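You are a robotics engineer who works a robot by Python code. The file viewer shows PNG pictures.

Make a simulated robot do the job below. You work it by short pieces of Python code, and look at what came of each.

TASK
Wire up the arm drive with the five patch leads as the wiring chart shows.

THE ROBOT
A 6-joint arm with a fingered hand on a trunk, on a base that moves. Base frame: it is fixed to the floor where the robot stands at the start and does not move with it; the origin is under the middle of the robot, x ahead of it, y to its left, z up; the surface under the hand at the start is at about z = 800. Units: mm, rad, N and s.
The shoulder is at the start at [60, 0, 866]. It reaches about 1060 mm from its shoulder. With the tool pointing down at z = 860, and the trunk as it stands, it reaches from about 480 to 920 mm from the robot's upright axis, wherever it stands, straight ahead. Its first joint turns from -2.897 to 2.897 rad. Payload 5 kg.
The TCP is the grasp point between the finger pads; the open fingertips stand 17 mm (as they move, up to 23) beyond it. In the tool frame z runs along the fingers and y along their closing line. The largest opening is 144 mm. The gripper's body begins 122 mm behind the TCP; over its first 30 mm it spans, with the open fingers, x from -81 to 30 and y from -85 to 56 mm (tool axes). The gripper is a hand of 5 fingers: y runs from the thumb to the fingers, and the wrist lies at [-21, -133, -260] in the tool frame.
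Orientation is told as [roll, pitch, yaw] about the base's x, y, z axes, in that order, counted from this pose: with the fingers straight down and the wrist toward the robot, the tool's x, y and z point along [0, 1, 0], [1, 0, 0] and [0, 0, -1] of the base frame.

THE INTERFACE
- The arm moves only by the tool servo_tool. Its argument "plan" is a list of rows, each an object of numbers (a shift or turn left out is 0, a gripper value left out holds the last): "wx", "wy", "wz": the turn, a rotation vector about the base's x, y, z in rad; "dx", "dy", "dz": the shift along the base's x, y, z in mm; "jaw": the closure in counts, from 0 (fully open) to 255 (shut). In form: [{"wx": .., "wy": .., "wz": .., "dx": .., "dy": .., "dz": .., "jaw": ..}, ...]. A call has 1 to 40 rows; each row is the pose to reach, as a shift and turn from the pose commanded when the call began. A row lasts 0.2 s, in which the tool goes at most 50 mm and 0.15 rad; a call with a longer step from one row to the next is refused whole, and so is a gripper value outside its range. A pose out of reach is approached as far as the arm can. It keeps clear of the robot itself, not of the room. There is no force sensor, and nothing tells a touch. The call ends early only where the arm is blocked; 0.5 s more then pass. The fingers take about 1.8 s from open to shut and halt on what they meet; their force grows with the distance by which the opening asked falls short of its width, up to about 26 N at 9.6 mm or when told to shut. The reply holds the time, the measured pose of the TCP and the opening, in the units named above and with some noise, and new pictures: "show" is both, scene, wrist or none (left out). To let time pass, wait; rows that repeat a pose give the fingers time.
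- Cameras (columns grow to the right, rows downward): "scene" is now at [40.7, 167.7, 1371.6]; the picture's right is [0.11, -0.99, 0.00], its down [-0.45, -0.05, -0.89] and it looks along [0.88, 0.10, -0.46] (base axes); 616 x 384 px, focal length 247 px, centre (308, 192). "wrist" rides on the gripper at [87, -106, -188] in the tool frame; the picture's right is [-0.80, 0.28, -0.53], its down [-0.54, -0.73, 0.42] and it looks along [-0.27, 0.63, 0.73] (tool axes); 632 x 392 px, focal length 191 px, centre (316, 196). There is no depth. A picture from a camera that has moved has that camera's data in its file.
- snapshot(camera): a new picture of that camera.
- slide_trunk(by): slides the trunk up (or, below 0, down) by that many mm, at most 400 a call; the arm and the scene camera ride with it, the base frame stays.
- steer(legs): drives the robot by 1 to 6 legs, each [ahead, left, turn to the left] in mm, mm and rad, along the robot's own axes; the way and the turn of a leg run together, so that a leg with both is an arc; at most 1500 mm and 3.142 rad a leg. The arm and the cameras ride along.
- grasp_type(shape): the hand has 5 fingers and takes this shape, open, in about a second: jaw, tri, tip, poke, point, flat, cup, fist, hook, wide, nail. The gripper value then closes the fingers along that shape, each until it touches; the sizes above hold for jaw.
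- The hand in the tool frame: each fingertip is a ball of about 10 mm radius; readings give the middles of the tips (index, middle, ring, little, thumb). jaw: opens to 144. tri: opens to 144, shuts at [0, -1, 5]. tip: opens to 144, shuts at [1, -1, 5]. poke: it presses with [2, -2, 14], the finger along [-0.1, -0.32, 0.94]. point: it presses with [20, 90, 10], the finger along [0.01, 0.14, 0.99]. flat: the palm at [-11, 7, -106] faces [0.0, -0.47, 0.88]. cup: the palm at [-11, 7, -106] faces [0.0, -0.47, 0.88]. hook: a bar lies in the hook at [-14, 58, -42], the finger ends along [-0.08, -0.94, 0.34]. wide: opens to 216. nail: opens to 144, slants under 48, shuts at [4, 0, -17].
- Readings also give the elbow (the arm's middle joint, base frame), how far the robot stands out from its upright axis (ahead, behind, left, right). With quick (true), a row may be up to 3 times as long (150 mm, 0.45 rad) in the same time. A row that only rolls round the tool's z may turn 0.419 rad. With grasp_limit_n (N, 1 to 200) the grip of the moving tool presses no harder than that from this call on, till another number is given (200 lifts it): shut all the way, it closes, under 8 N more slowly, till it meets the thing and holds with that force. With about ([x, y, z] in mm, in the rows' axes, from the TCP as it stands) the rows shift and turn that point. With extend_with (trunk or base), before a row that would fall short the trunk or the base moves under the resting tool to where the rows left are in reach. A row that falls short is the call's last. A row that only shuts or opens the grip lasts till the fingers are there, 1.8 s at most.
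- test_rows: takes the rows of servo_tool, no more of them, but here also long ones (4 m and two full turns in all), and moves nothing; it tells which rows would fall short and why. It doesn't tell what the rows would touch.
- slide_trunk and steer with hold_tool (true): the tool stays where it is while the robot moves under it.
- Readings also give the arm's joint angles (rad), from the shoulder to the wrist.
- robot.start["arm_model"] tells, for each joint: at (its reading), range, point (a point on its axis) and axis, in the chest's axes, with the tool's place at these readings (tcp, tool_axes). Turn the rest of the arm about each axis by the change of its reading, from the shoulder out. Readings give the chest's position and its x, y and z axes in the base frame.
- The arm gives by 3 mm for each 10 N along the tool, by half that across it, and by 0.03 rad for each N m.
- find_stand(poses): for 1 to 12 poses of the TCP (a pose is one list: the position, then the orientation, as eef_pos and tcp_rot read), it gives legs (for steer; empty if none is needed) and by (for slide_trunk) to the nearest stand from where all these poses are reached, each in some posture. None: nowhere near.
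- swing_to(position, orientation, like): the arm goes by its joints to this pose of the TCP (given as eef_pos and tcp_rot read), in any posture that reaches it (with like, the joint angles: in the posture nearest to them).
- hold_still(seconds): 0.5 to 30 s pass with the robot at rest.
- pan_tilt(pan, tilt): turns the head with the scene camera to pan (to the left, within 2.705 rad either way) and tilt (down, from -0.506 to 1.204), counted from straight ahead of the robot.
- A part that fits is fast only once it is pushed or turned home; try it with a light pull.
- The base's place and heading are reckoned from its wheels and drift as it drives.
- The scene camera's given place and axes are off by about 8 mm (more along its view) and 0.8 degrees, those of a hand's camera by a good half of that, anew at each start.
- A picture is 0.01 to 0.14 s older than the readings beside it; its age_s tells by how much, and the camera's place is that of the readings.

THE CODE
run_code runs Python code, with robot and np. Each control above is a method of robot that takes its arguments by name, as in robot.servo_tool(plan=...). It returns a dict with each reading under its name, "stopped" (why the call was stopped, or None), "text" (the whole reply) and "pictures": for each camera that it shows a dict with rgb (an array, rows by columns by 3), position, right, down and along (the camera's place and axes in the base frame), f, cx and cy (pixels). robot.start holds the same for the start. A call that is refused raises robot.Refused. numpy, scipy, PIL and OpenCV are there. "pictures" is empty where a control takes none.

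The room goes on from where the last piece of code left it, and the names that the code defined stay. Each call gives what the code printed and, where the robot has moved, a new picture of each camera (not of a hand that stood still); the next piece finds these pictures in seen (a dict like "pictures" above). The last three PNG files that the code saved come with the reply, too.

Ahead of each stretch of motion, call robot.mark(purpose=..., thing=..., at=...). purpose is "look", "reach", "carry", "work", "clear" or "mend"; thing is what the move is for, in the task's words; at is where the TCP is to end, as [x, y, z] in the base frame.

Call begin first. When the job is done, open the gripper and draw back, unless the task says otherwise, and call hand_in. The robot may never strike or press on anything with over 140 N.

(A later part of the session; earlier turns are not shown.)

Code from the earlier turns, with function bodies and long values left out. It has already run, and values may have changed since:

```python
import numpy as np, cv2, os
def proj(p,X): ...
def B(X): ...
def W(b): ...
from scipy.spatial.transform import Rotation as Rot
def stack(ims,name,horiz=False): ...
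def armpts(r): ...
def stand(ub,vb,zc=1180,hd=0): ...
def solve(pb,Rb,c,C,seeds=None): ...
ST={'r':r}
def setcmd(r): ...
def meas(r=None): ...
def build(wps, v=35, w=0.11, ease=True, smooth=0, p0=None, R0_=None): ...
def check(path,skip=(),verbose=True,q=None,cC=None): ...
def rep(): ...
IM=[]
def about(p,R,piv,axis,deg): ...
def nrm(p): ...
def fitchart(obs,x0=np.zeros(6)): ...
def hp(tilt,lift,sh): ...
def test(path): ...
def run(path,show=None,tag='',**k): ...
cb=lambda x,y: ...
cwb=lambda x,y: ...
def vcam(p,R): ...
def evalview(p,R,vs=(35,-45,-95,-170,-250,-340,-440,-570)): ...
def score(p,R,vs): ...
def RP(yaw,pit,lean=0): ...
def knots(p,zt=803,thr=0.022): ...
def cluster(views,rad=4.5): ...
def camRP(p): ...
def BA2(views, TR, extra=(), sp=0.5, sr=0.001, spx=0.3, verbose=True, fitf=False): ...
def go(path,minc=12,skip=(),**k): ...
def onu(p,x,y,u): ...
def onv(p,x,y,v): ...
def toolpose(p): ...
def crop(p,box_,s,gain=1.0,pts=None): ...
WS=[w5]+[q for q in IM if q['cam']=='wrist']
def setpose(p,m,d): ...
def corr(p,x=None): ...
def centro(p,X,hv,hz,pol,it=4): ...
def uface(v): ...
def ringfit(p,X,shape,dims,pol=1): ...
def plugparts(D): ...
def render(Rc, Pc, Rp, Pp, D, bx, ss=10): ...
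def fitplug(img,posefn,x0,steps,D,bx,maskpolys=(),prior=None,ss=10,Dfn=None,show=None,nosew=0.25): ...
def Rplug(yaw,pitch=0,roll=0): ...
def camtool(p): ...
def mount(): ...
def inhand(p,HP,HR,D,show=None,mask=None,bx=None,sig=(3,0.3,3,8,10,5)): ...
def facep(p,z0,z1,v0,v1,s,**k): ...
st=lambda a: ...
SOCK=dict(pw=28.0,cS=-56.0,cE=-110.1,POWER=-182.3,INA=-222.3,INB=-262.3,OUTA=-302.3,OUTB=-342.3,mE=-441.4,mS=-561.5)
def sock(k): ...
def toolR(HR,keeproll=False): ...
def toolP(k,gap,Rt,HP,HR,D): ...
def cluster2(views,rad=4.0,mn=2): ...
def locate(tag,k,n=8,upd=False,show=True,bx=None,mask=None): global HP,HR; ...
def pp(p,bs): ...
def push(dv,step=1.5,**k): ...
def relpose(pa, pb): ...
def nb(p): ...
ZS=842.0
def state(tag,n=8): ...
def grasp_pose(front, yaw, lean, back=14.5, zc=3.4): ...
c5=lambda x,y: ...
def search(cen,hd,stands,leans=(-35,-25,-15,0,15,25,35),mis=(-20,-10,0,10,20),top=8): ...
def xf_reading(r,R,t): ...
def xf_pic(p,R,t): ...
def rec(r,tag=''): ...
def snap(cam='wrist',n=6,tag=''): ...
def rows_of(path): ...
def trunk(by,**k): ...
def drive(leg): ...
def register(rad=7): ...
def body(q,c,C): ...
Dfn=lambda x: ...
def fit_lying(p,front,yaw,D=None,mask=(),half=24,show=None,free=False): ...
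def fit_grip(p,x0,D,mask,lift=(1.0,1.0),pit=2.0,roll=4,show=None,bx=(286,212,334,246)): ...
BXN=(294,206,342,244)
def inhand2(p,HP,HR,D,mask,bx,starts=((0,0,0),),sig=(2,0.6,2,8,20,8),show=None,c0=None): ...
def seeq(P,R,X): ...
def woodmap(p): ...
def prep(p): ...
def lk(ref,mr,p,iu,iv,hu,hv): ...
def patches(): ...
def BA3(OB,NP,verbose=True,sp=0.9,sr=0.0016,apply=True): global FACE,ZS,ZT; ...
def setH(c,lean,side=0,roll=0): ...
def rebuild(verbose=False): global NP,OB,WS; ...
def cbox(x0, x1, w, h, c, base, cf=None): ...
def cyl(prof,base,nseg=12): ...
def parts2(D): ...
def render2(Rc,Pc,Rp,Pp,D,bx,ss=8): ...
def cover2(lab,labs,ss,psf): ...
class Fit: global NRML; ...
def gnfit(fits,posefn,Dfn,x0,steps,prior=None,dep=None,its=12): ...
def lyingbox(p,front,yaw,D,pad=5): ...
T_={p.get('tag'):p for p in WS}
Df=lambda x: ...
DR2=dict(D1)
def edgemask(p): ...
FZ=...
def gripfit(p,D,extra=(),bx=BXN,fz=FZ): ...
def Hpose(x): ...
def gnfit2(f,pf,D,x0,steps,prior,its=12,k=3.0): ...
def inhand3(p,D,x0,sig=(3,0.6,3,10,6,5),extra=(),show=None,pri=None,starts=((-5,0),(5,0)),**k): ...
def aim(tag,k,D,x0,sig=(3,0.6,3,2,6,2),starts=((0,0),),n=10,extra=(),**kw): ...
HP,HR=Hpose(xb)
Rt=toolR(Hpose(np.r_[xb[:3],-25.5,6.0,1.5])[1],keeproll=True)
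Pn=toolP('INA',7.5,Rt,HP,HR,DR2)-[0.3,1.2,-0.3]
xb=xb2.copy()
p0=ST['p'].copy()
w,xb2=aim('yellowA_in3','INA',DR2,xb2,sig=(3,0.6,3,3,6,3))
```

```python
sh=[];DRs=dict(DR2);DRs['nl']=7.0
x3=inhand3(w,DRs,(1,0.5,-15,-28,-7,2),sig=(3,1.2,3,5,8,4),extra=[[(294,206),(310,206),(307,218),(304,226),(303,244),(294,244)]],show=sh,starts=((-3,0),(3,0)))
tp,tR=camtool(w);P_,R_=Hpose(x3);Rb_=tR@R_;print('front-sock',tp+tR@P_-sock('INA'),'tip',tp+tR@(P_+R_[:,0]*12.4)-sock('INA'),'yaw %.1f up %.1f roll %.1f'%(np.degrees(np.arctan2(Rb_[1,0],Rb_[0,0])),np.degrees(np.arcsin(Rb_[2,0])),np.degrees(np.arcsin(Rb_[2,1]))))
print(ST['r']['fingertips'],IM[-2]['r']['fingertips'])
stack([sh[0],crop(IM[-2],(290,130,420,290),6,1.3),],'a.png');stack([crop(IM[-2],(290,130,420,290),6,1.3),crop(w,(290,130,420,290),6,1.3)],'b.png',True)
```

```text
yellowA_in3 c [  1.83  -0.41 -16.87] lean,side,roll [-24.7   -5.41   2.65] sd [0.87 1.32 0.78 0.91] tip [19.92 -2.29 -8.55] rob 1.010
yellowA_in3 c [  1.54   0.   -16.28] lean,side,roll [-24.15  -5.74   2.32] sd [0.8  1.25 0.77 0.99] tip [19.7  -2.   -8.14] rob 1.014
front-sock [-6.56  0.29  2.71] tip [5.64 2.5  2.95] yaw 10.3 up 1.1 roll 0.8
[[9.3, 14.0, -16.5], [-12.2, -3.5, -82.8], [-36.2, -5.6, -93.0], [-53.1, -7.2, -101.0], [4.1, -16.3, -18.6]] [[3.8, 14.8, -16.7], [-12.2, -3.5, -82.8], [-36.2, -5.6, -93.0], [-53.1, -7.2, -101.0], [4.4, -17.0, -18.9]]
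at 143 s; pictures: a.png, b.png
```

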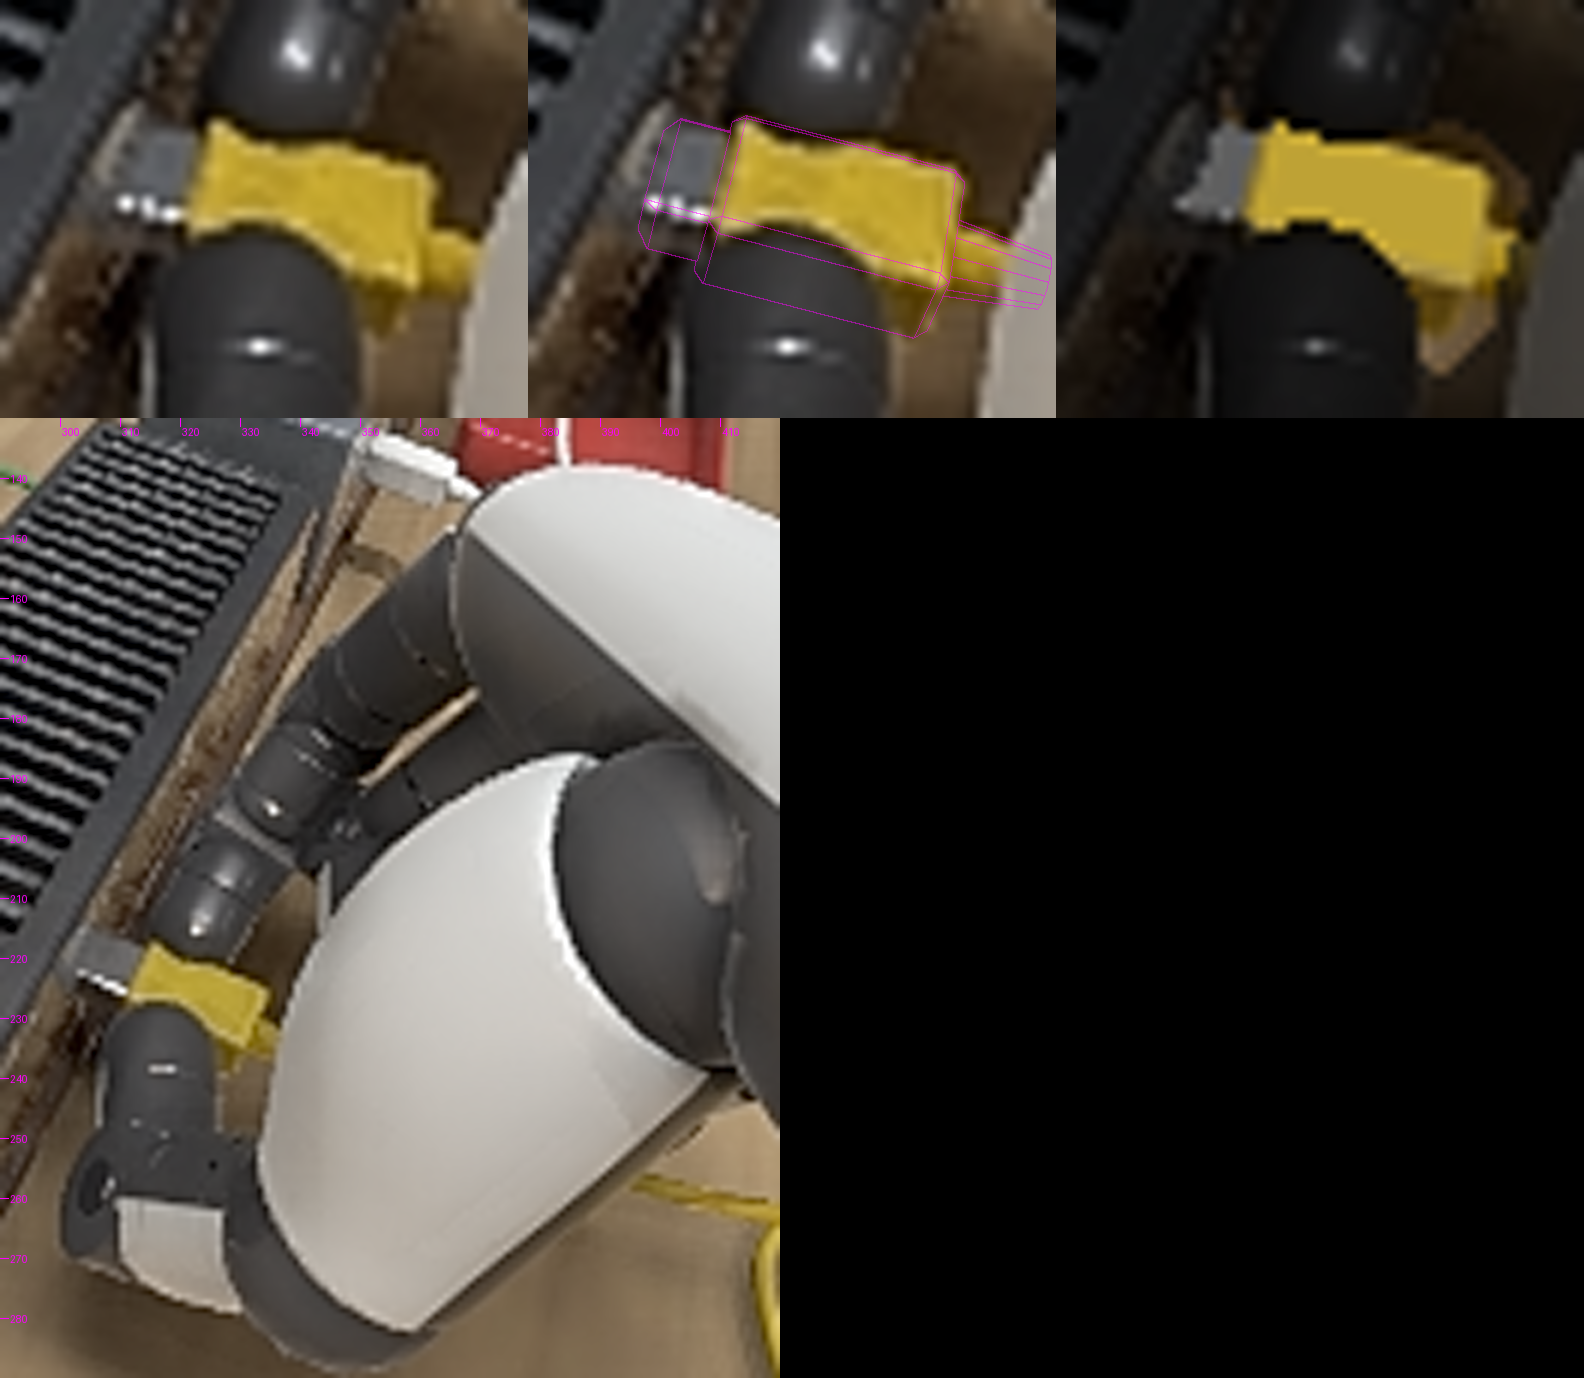

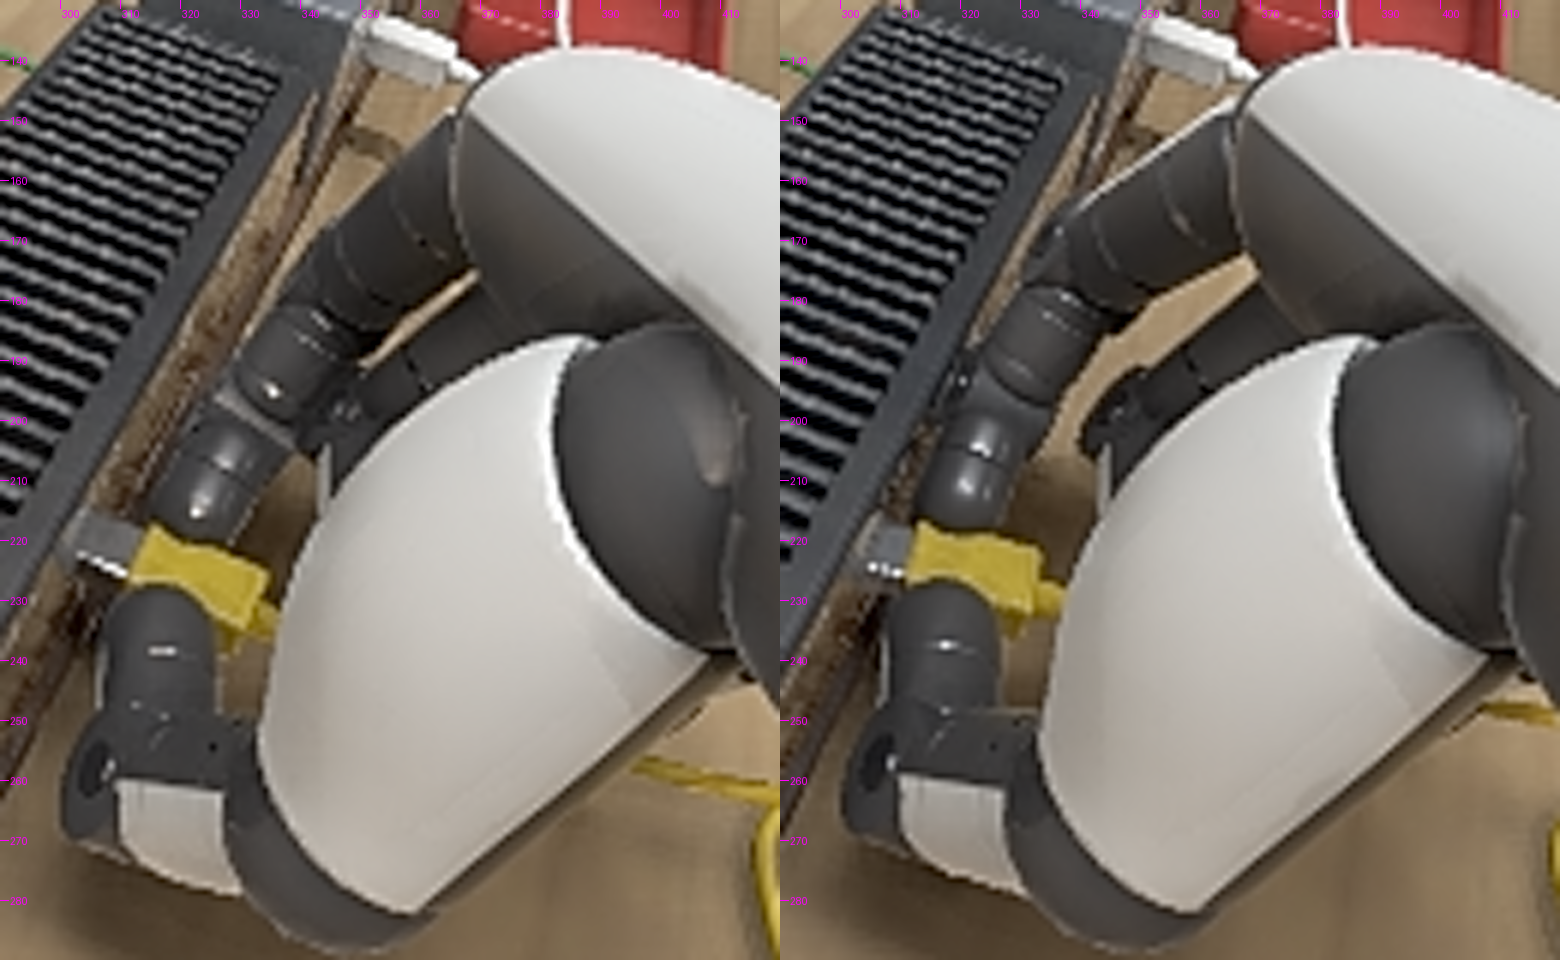

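```python
robot.mark(purpose='mend',thing='straighten the yellow plug in IN A',at=W(ST['p']+[-4.5,1.5,0]).tolist())
piv=sock('INA')+[3,-1,0]
p1,R1=about(ST['p']+[-4.3,0,0.5],ST['R'],piv,np.array([0,0,1.]),-4.0);print(ST['p'],p1)
run(build([(ST['p']+[-3,0.3,0.3],ST['R'],255,1.5),(p1,R1,255,1.5)],w=0.03,ease=False))
MSK=[[(294,206),(310,206),(307,218),(304,226),(303,244),(294,244)]]
w,x4=aim('yellowA_in4','INA',DR2,(0.5,-0.5,-15.5,-26,0,2),sig=(3,1.2,3,4,8,4),extra=MSK)
```

```text
[ 710.04 -222.88  830.14] [ 705.77 -221.79  830.64]
t 144.4 pos [ 704.15 -221.73  830.  ] err [-1.62  0.06 -0.64] rot err(deg) [-0.1  -0.56  0.11] w 9.1 q [-0.723, 0.791, 0.0, 1.859, -1.314, 1.15, 2.894]
BA [ 705.72 -220.66  829.37] BA-cmd [-0.05  1.14 -1.27] eef-cmd [-1.62  0.06 -0.64] rot [-0.09 -0.5   0.13] obs 39 w 9.1 [3.8, 14.0, -16.2] [3.2, -16.5, -17.4]
yellowA_in4 c [  0.22  -1.5  -16.74] lean,side,roll [-27.77   4.72   6.14] sd [0.75 0.91 0.56 1.03] tip [22.59  0.59 -4.95] rob 1.054
held tip-sock [6.37 2.58 1.93] yaw 1.8 up -0.2 roll 0.4
refit tip-sock [5.51 1.47 2.17] yaw -3.0 up -1.8 roll 4.4
at 144 s; pictures: scene, wrist, a.png
```

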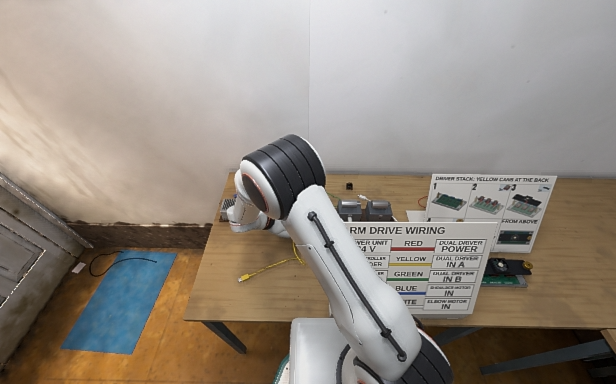

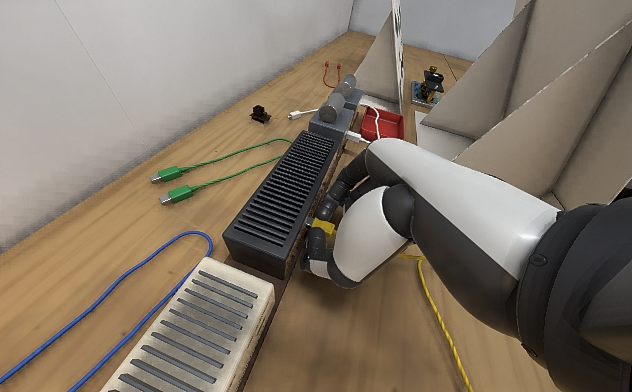

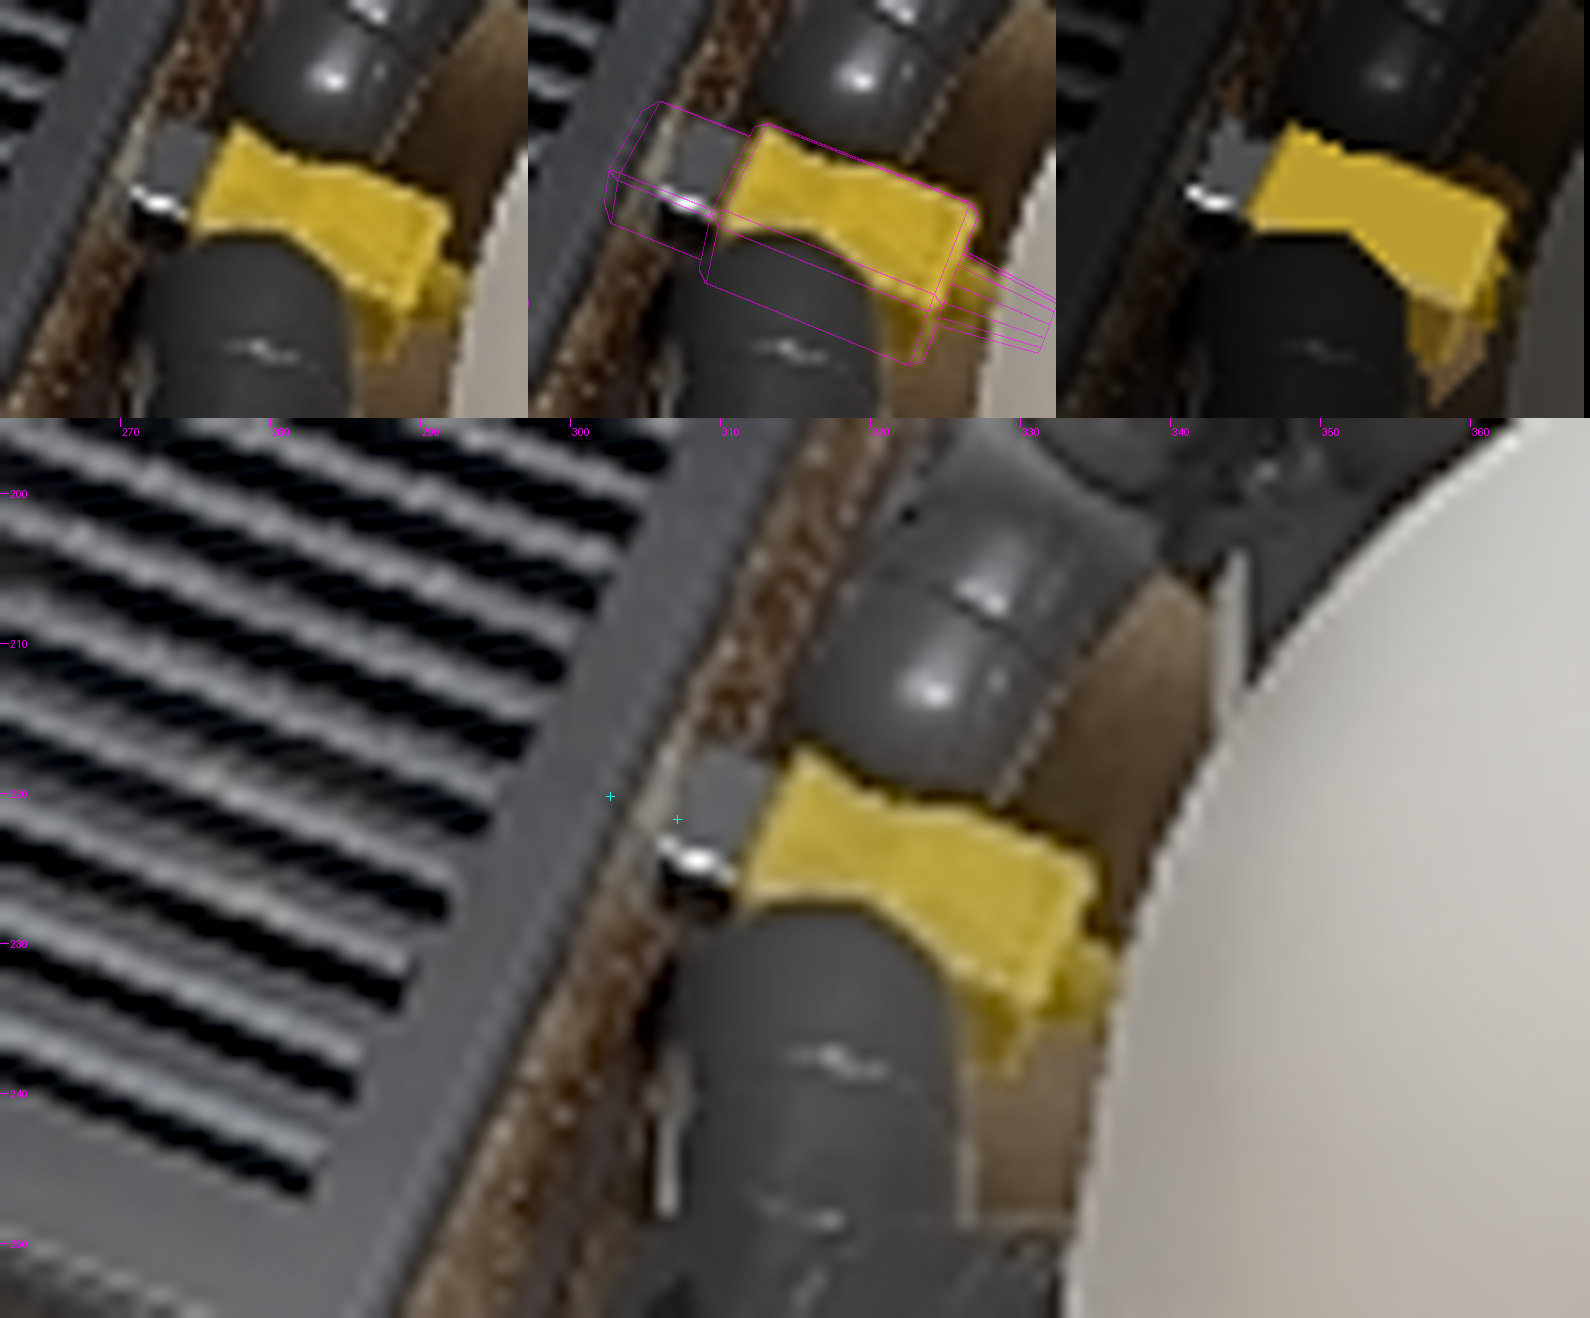

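```python
robot.mark(purpose='work',thing='push the yellow plug home in DUAL DRIVER IN A',at=W(ST['p']+[8,0,0]).tolist())
def lagfk(): return B(armpts(ST['r'])[0])-ST['p']
l0=lagfk();print(l0)
for i in range(3):
    push([2.4,0,0],step=1.2);l=lagfk()-l0;ft=ST['r']['fingertips'];print('  lag',l,ft[0],ft[4])
    if ft[0][0]>6.3 or l[0]<-3.8: break
w,x4=aim('yellowA_in5','INA',DR2,(0,-1,-15.5,-27,3,3),sig=(3,0.6,3,3,8,4),extra=[[(294,206),(313,206),(310,218),(307,226),(305,244),(294,244)]])
```

```text
[-0.96 -0.17 -0.73]
t 145.3 pos [ 704.43 -222.16  829.9 ] err [-3.73 -0.36 -0.74] rot err(deg) [-0.21 -0.56  0.06] w 10.5 q [-0.721, 0.792, 0.0, 1.855, -1.314, 1.154, 2.89]
  lag [-1.5  -0.58  0.8 ] [5.2, 14.1, -16.5] [3.2, -16.5, -17.4]
t 146.2 pos [ 705.92 -220.53  830.4 ] err [-4.65  1.27 -0.24] rot err(deg) [-0.21 -0.56  0.06] w 10.5 q [-0.717, 0.794, 0.0, 1.848, -1.314, 1.155, 2.883]
  lag [-0.94 -0.69  1.4 ] [4.2, 16.0, -15.7] [2.8, -17.4, -18.4]
t 146.6 pos [ 706.13 -220.88  830.3 ] err [-6.84  0.91 -0.34] rot err(deg) [-0.39 -0.45  0.17] w 10.5 q [-0.717, 0.794, 0.0, 1.85, -1.318, 1.154, 2.885]
  lag [-5.08 -0.38  0.92] [5.0, 15.1, -16.2] [2.8, -17.4, -18.4]
BA [ 708.7  -221.89  829.88] BA-cmd [-4.27 -0.09 -0.76] eef-cmd [-6.84  0.91 -0.34] rot [-0.26 -0.48  0.13] obs 42 w 10.5 [5.0, 15.1, -16.2] [2.8, -17.4, -18.4]
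yellowA_in5 c [ -1.62  -0.93 -15.38] lean,side,roll [-25.    -0.64   1.63] sd [0.67 1.44 0.8  1.12] tip [21.37 -1.21 -4.66] rob 1.217
held tip-sock [8.87 0.52 1.77] yaw -1.2 up -1.1 roll 1.2
refit tip-sock [7.46 2.01 1.79] yaw 2.5 up 0.8 roll -0.1
at 147 s; pictures: scene, wrist, a.png
```

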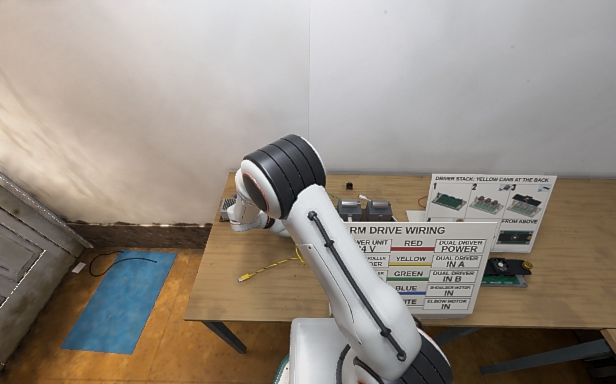

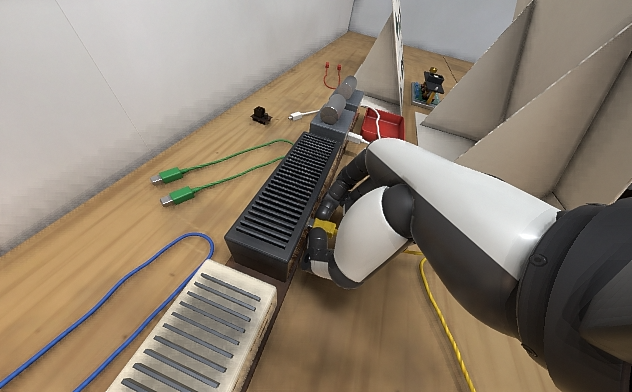

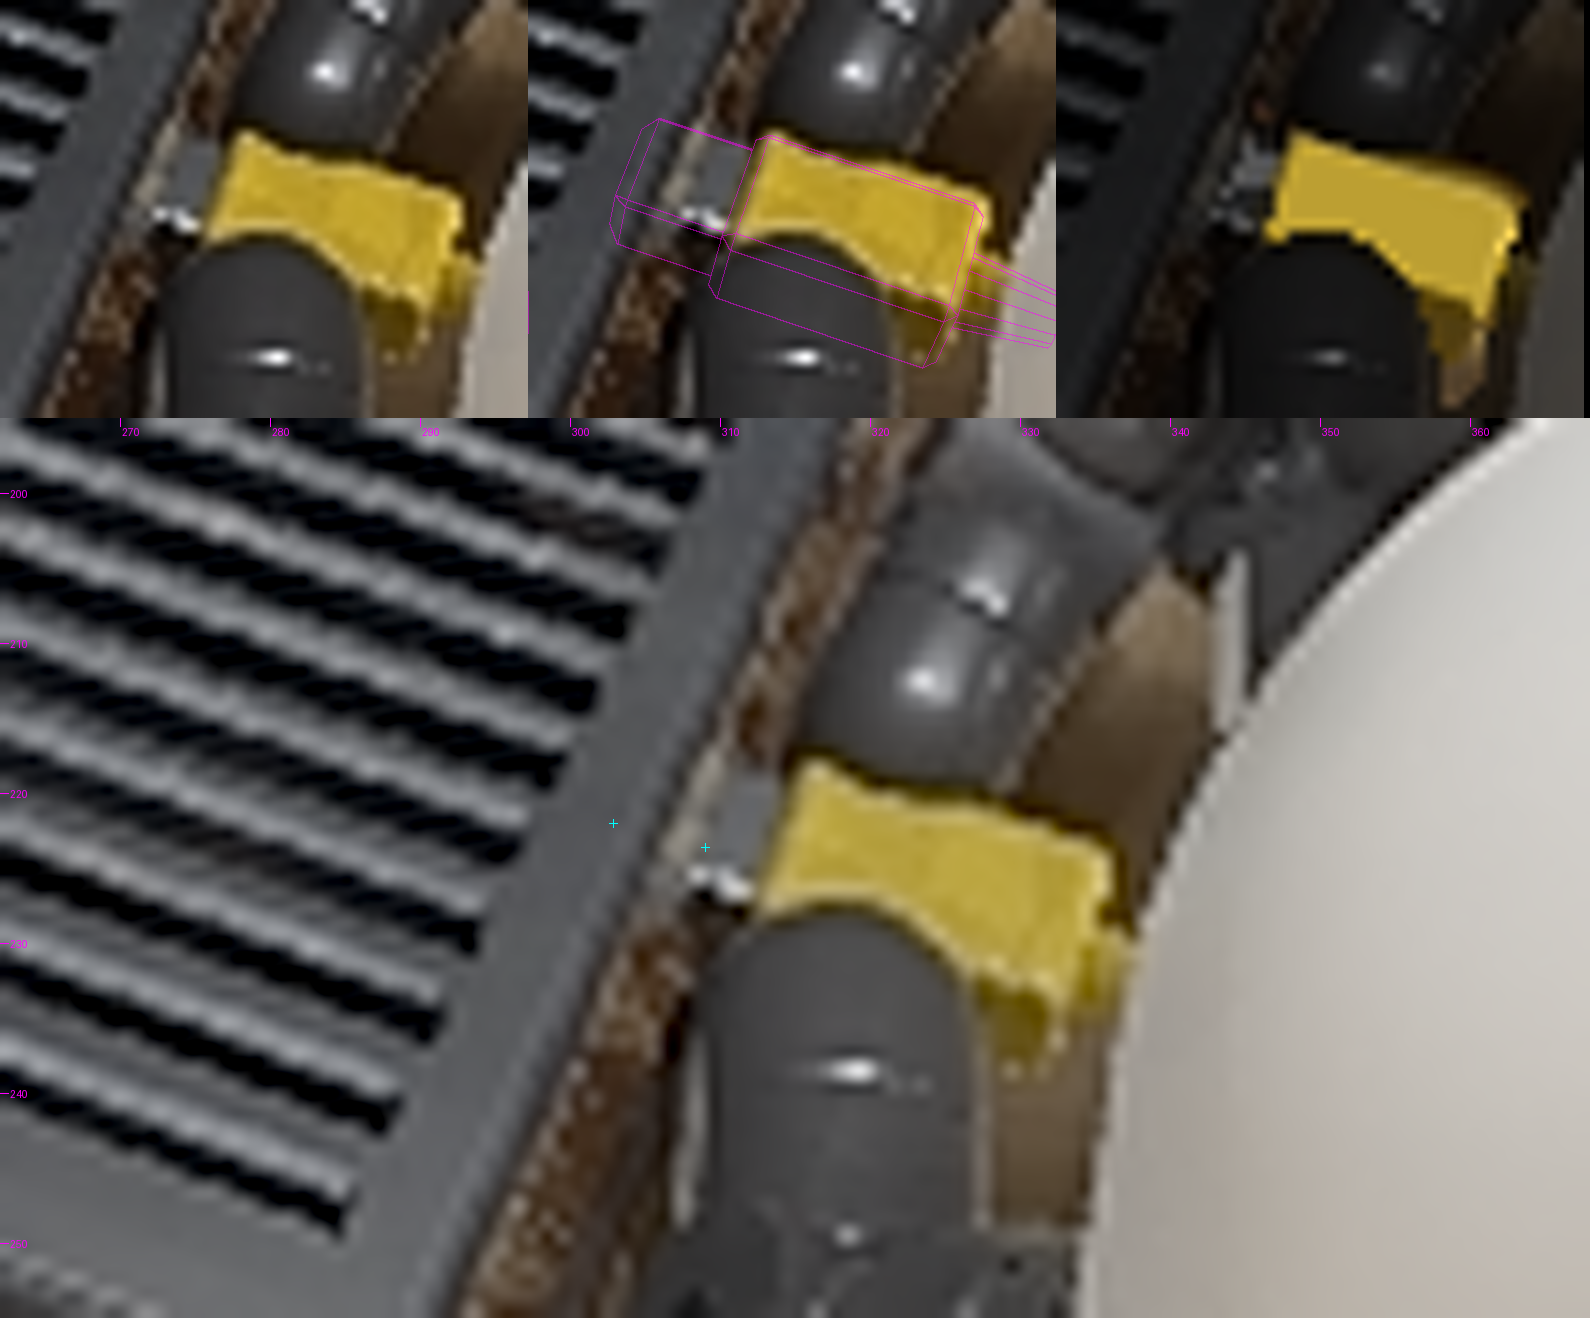

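```python
p0=ST['p'].copy();R0_=ST['R']
R1=Rot.from_euler('z',-1.8,degrees=True).as_matrix()@R0_
run([(p0+[-2.3,0,0],R0_,255),(p0+[-4.3,0,0],R0_,255),(p0+[-4.3,0,0],R0_,216),(p0+[-8,0,-1.5],R1,216),(p0+[-12,-0.2,-3.3],R1,216)])
w=snap('wrist',8,'yellowA_regrip');rebuild();tp,tR=camtool(w);ft=np.array(ST['r']['fingertips']);print(tp-ST['p'],'index',tp+tR@ft[0]-sock('INA'),'thumb',tp+tR@ft[4]-sock('INA'))
def fit_seated(p,k,D,depth,mask=(),bx=BXN,show=None,fz=FZ,sig=(3,1,1,3,4,3)):
    # plug in its socket: body front 'gap' before the face
    q=corr(p);Ds=dict(D);Ds['nl']=max(D['nl']-depth-1,2.0);Ds['nf']=0.3;f=gripfit(p,Ds,list(mask)+edgemask(p),bx,fz);f.ss=10
    pf=lambda x:(q['Rb'],q['Pb'],Rplug(x[4],x[3],x[5]),sock(k)+x[:3]);x0=np.array([depth-D['nl'],0,0,0,0,0.])
    x,Cv,_=gnfit2(f,pf,Ds,x0,[.25,.25,.25,1,1,2],(x0,sig),its=8);print('front-sock',x[:3],'down,yaw,roll',x[3:],'depth %.1f'%(x[0]+D['nl']),'rob %.2f'%f.rob)
    if show is not None: show.append(f.show(pf(x),Ds,11))
    return x
sh=[];fit_seated(w,'INA',DR2,7,[[(284,196),(309,196),(303,214),(299,224),(296,244),(284,244)]],(290,204,338,242),sh,sig=(3,1,0.5,3,4,3))
stack(sh+[crop(w,(262,195,368,255),15,1.4)],'a.png')
```

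```text
t 148.9 pos [ 700.26 -221.24  826.1 ] err [-0.71  0.76 -1.24] rot err(deg) [-0.17 -0.33  0.13] w 22.5 q [-0.728, 0.803, 0.0, 1.845, -1.293, 1.169, 2.896]
[ 0.24  0.62 -1.41] index [-21.5  -21.16   0.4 ] thumb [-23.24  24.18   0.83]
front-sock [-5.47 -0.46  0.22] down,yaw,roll [ 2.83 -0.02 -7.22] depth 6.9 rob 1.36
at 149 s; pictures: scene, wrist, a.png
```

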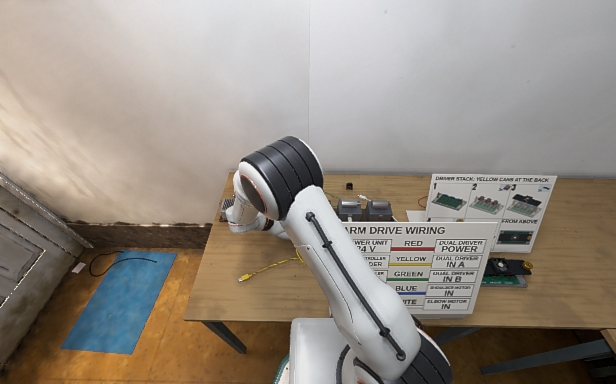

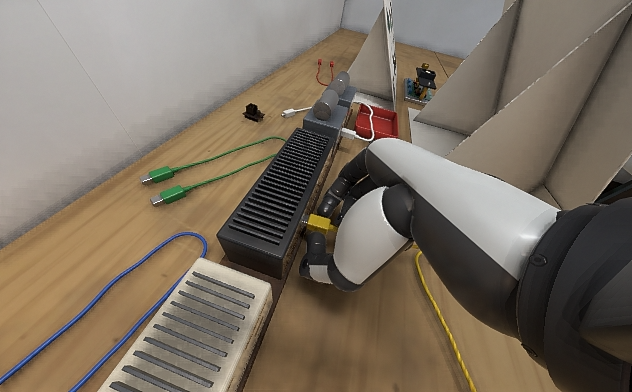

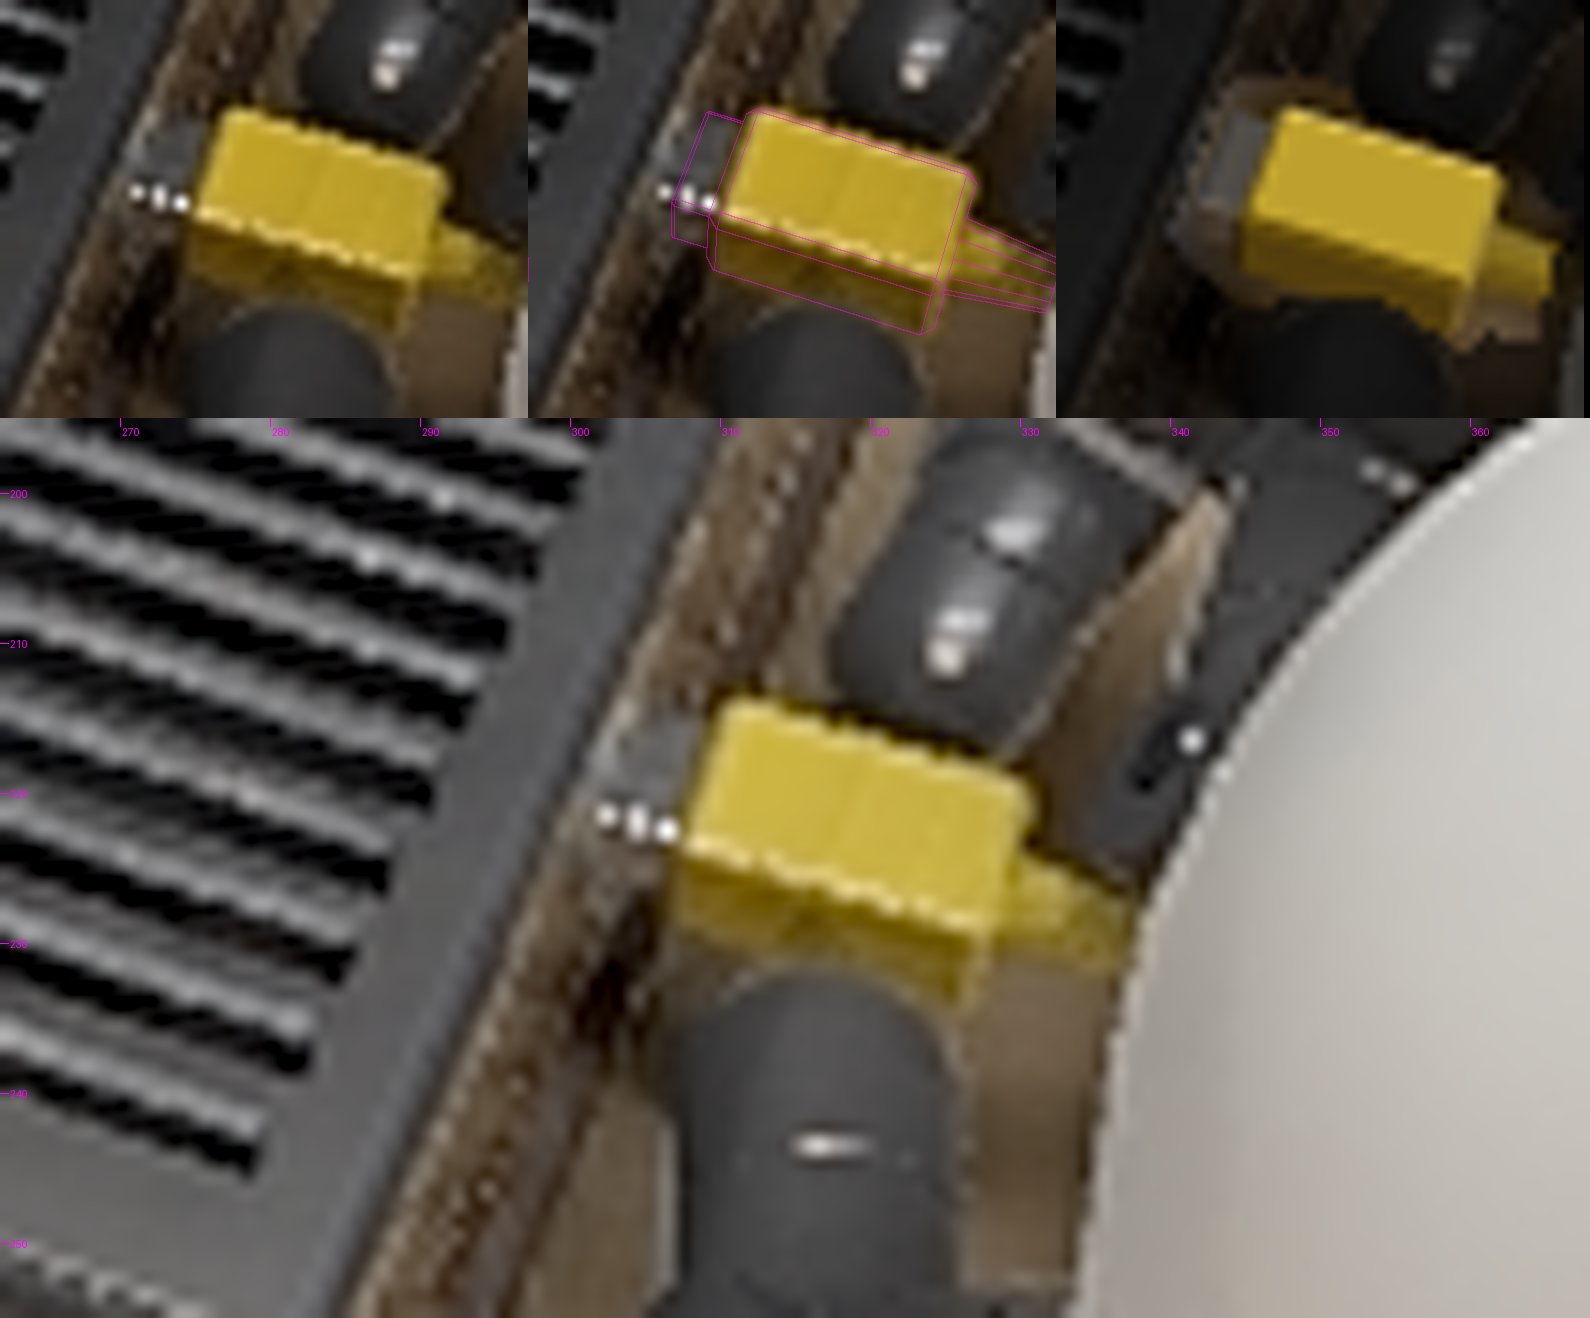

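```python
p0=ST['p']+[0,-0.7,0]
run([(p0,ST['R'],255),(p0,ST['R'],255)]+[(p0+[x,0,0],ST['R'],255) for x in (1.4,2.8,4.2,5.6,7.0)])
def seatlook(tag,k,D,depth,**kw):
    w=snap('wrist',8,tag);rebuild();tp,tR=camtool(w);ft=np.array(ST['r']['fingertips']);print('BA',tp,'BA-cmd',tp-ST['p'],'rot',Rot.from_matrix(tR@ST['R'].T).as_rotvec(degrees=True),ft[0],ft[4],'index',tp+tR@ft[0]-sock(k),'thumb',tp+tR@ft[4]-sock(k))
    q=corr(w);m=[[proj(q,W([uface(v)+du,v,ZS+5])) for du,v in((0,SOCK[k]+25),(0,SOCK[k]-25),(30,SOCK[k]-25),(30,SOCK[k]+25))]]
    sh=[];x=fit_seated(w,k,D,depth,m,show=sh,sig=(3,1,0.5,3,5,3),**kw);stack(sh+[crop(w,(262,195,368,255),15,1.4,pts=pp(w,[sock(k)+[0,dv,6.4] for dv in(-7.6,7.6)]))],'a.png');return w,x
w,x=seatlook('yellowA_in6','INA',DR2,8.5,bx=(290,204,338,242))
```

```text
t 151.3 pos [ 702.1  -221.66  826.3 ] err [-5.87  1.03 -1.04] rot err(deg) [-0.4  -0.44 -0.04] w 11.2 q [-0.723, 0.806, 0.0, 1.84, -1.295, 1.171, 2.892]
BA [ 703.21 -222.79  826.1 ] BA-cmd [-4.76 -0.09 -1.24] rot [-0.32 -0.42 -0.06] [  3.7  15.9 -16. ] [  1.  -15.7 -19. ] index [-18.86 -16.42   1.04] thumb [-22.48  15.22   1.57]
front-sock [-4.54 -0.51  0.27] down,yaw,roll [0.07 3.48 0.53] depth 7.8 rob 1.33
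at 151 s; pictures: scene, wrist, a.png
```

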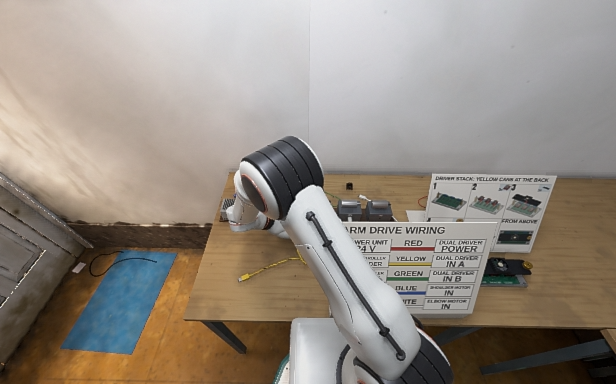

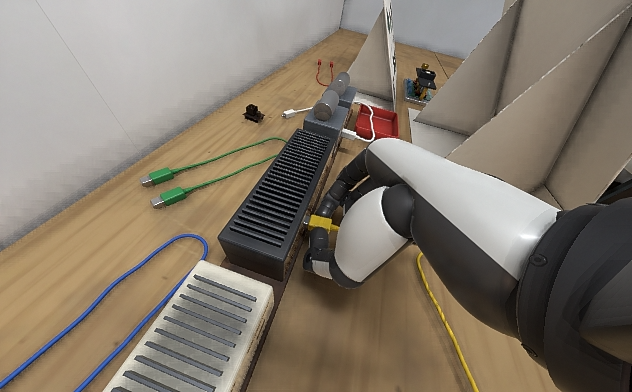

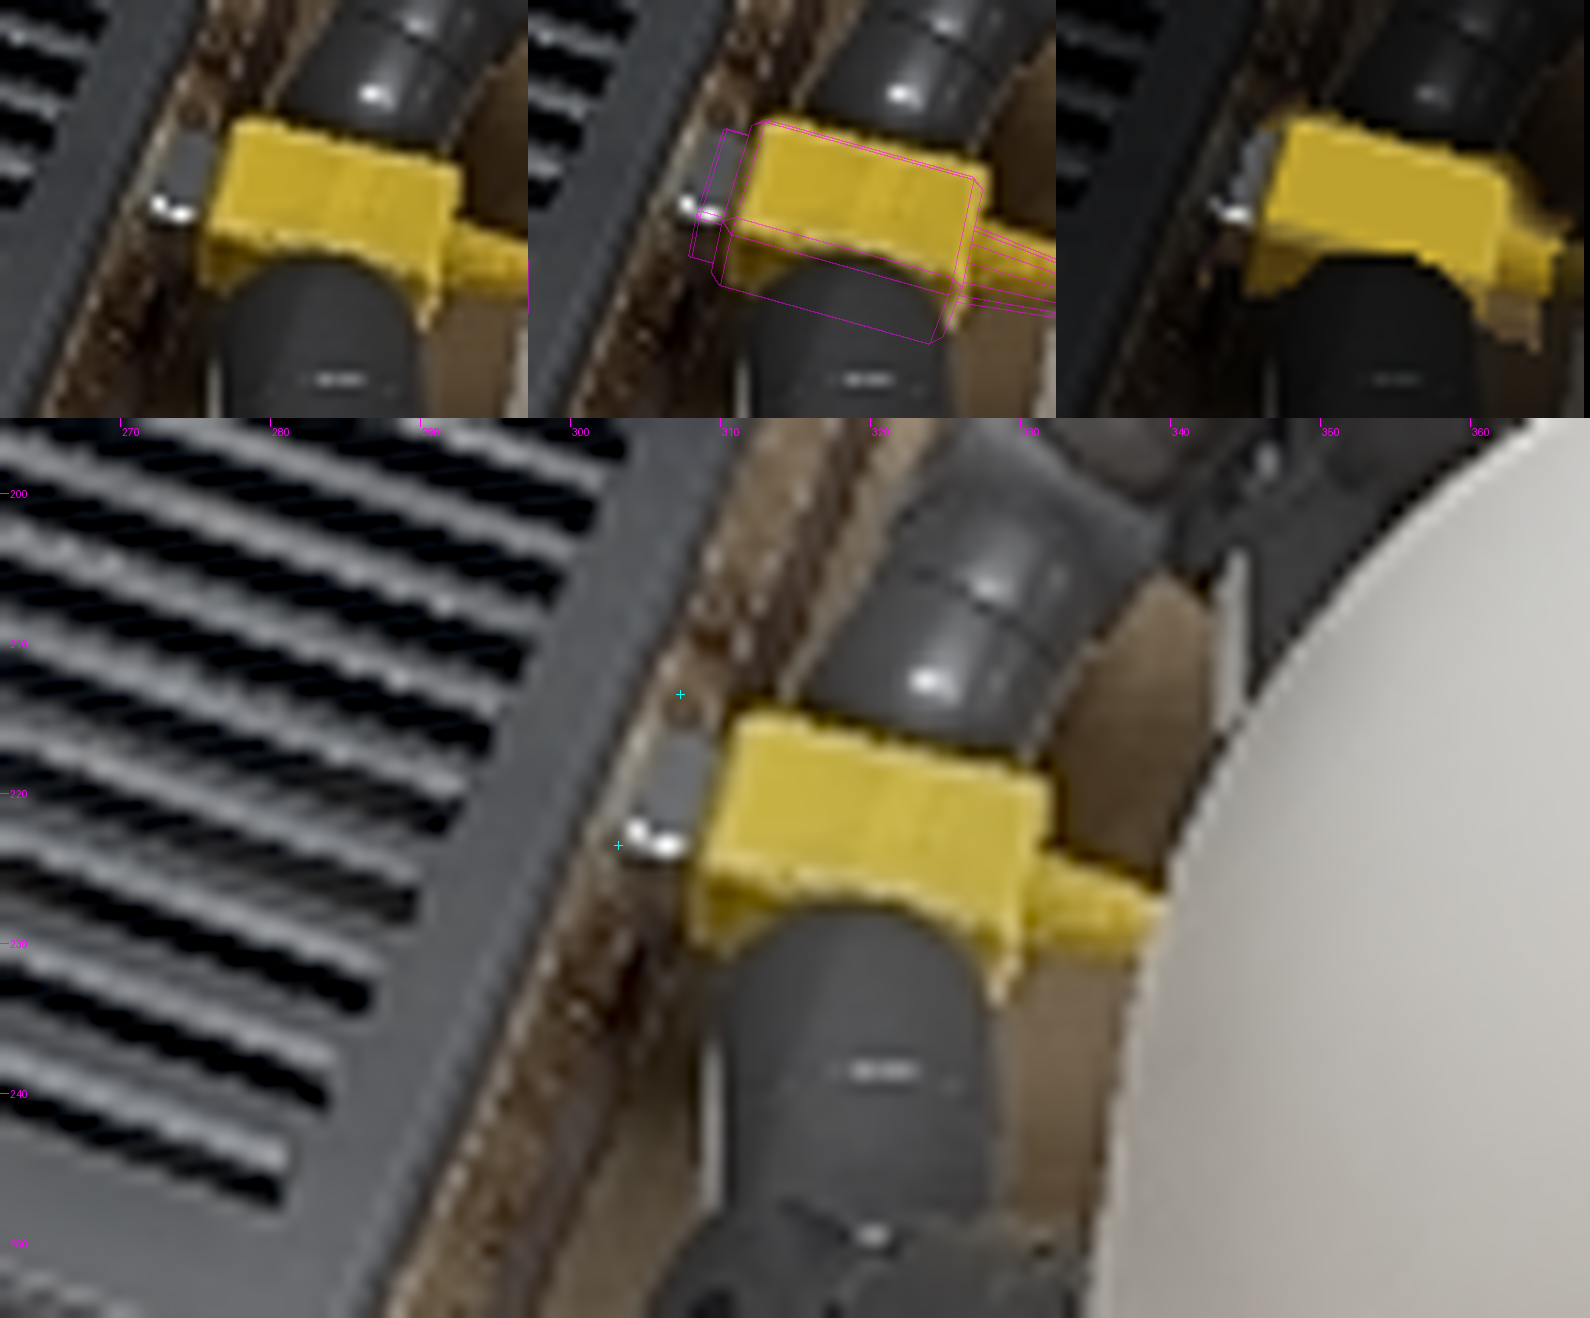

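```python
for p in WS:
    if p.get('tag','').startswith(('whiteB','yellowA')):
        tp_,tR_=camtool(p);print('%-15s'%p['tag'],tp_,'lag',tp_-p['cmd'][0])
y15=T_['yellow15'];rg=[p for p in WS if p.get('tag')=='yellowA_regrip'][0]
ims=[]
for p in (rg,y15):
    X=sock('mE');c=proj(corr(p),W(X));print(c);ims.append(crop(p,(c[0]-18,c[1]-16,c[0]+28,c[1]+20),18,1.1,pts=pp(p,[X,X+[-28,0,0]])))
stack(ims,'a.png',True)
```

```text
whiteB          [ 870.24 -571.1   871.07] lag [ 0.24  0.9  -0.93]
whiteB_down     [ 869.91 -573.37  816.93] lag [-1.09  0.33  2.43]
whiteB_grip     [ 870.97 -573.2   816.14] lag [-0.53  0.7  -0.46]
whiteB_lift     [ 871.21 -560.92  846.6 ] lag [-0.29  0.98 -0.  ]
whiteB_hover    [ 671.91 -436.88  851.59] lag [-0.52  1.64 -0.7 ]
whiteB_near     [ 691.13 -439.28  852.26] lag [ 0.4   1.23 -0.83]
whiteB_in1      [ 696.21 -439.11  852.75] lag [-1.53  1.2  -0.34]
whiteB_in2      [ 696.36 -439.38  852.24] lag [-1.37  0.93  0.35]
whiteB_back     [ 684.69 -440.11  850.05] lag [-0.04  1.5   0.16]
whiteB_in3      [ 693.19 -440.68  847.6 ] lag [-3.04  1.54 -0.39]
whiteB_in4      [ 697.22 -439.68  851.64] lag [-2.08  0.82 -0.86]
whiteB_in5      [ 698.91 -439.91  852.39] lag [-4.39  0.59 -0.11]
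whiteB_in6      [ 698.92 -439.92  852.39] lag [-4.38  1.88 -0.11]
whiteB_in7      [ 702.43 -440.08  851.37] lag [-3.87  1.72  0.37]
whiteB_in8      [ 703.34 -440.09  850.75] lag [-6.46  1.71  0.05]
whiteB_pull     [ 700.67 -439.6   850.78] lag [2.17 1.7  0.08]
whiteB_done     [ 696.65 -445.    925.89] lag [ 0.35  1.3  -0.01]
yellowA_near    [ 686.28 -222.12  827.7 ] lag [ 0.35  1.24 -0.15]
yellowA_in1     [ 694.83 -222.84  828.04] lag [-3.6   1.43 -0.11]
yellowA_back    [ 690.42 -224.27  827.28] lag [-0.01  1.19 -0.87]
yellowA_near2   [ 690.43 -224.26  827.28] lag [-0.    1.21 -0.87]
yellowA_near3   [ 692.04 -220.88  828.86] lag [ 0.    1.7  -0.79]
yellowA_in2     [ 702.   -222.04  829.34] lag [-1.04  0.85 -0.8 ]
yellowA_in3     [ 704.74 -223.95  828.3 ] lag [-5.29 -1.06 -1.85]
yellowA_in4     [ 705.76 -220.68  829.37] lag [-0.01  1.11 -1.27]
yellowA_in5     [ 708.71 -221.89  829.91] lag [-4.26 -0.1  -0.73]
yellowA_regrip  [ 701.2  -221.38  825.96] lag [ 0.24  0.61 -1.39]
yellowA_in6     [ 703.21 -222.79  826.1 ] lag [-4.76 -0.09 -1.24]
[340.76 131.72]
[311.14 154.37]
at 151 s; pictures: a.png
```

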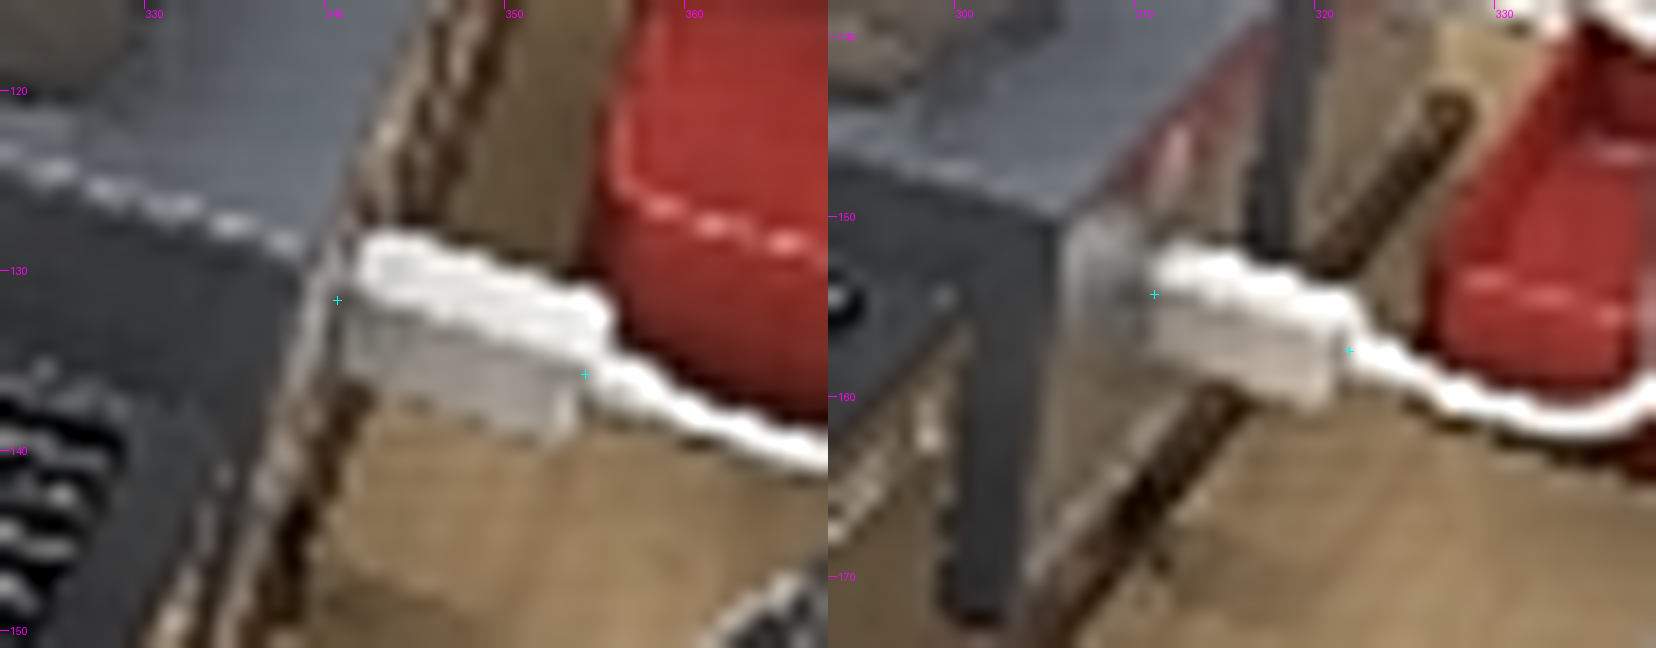

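```python
push([3.5,0.5,0],step=1.2)
w,x=seatlook('yellowA_in7','INA',DR2,9,bx=(290,204,338,242))
```

```text
t 152.2 pos [ 703.8  -223.08  827.4 ] err [-7.67 -0.88  0.06] rot err(deg) [-0.4  -0.55 -0.15] w 11.4 q [-0.721, 0.81, 0.0, 1.834, -1.295, 1.173, 2.892]
BA [ 704.61 -222.78  826.04] BA-cmd [-6.85 -0.58 -1.31] rot [-0.31 -0.51 -0.16] [  3.7  15.9 -16. ] [  1.  -15.7 -19. ] index [-17.52 -16.41   0.92] thumb [-21.1   15.24   1.45]
front-sock [-3.59 -0.35  0.02] down,yaw,roll [-1.67  4.28 -2.33] depth 8.8 rob 1.54
at 152 s; pictures: scene, wrist, a.png
```

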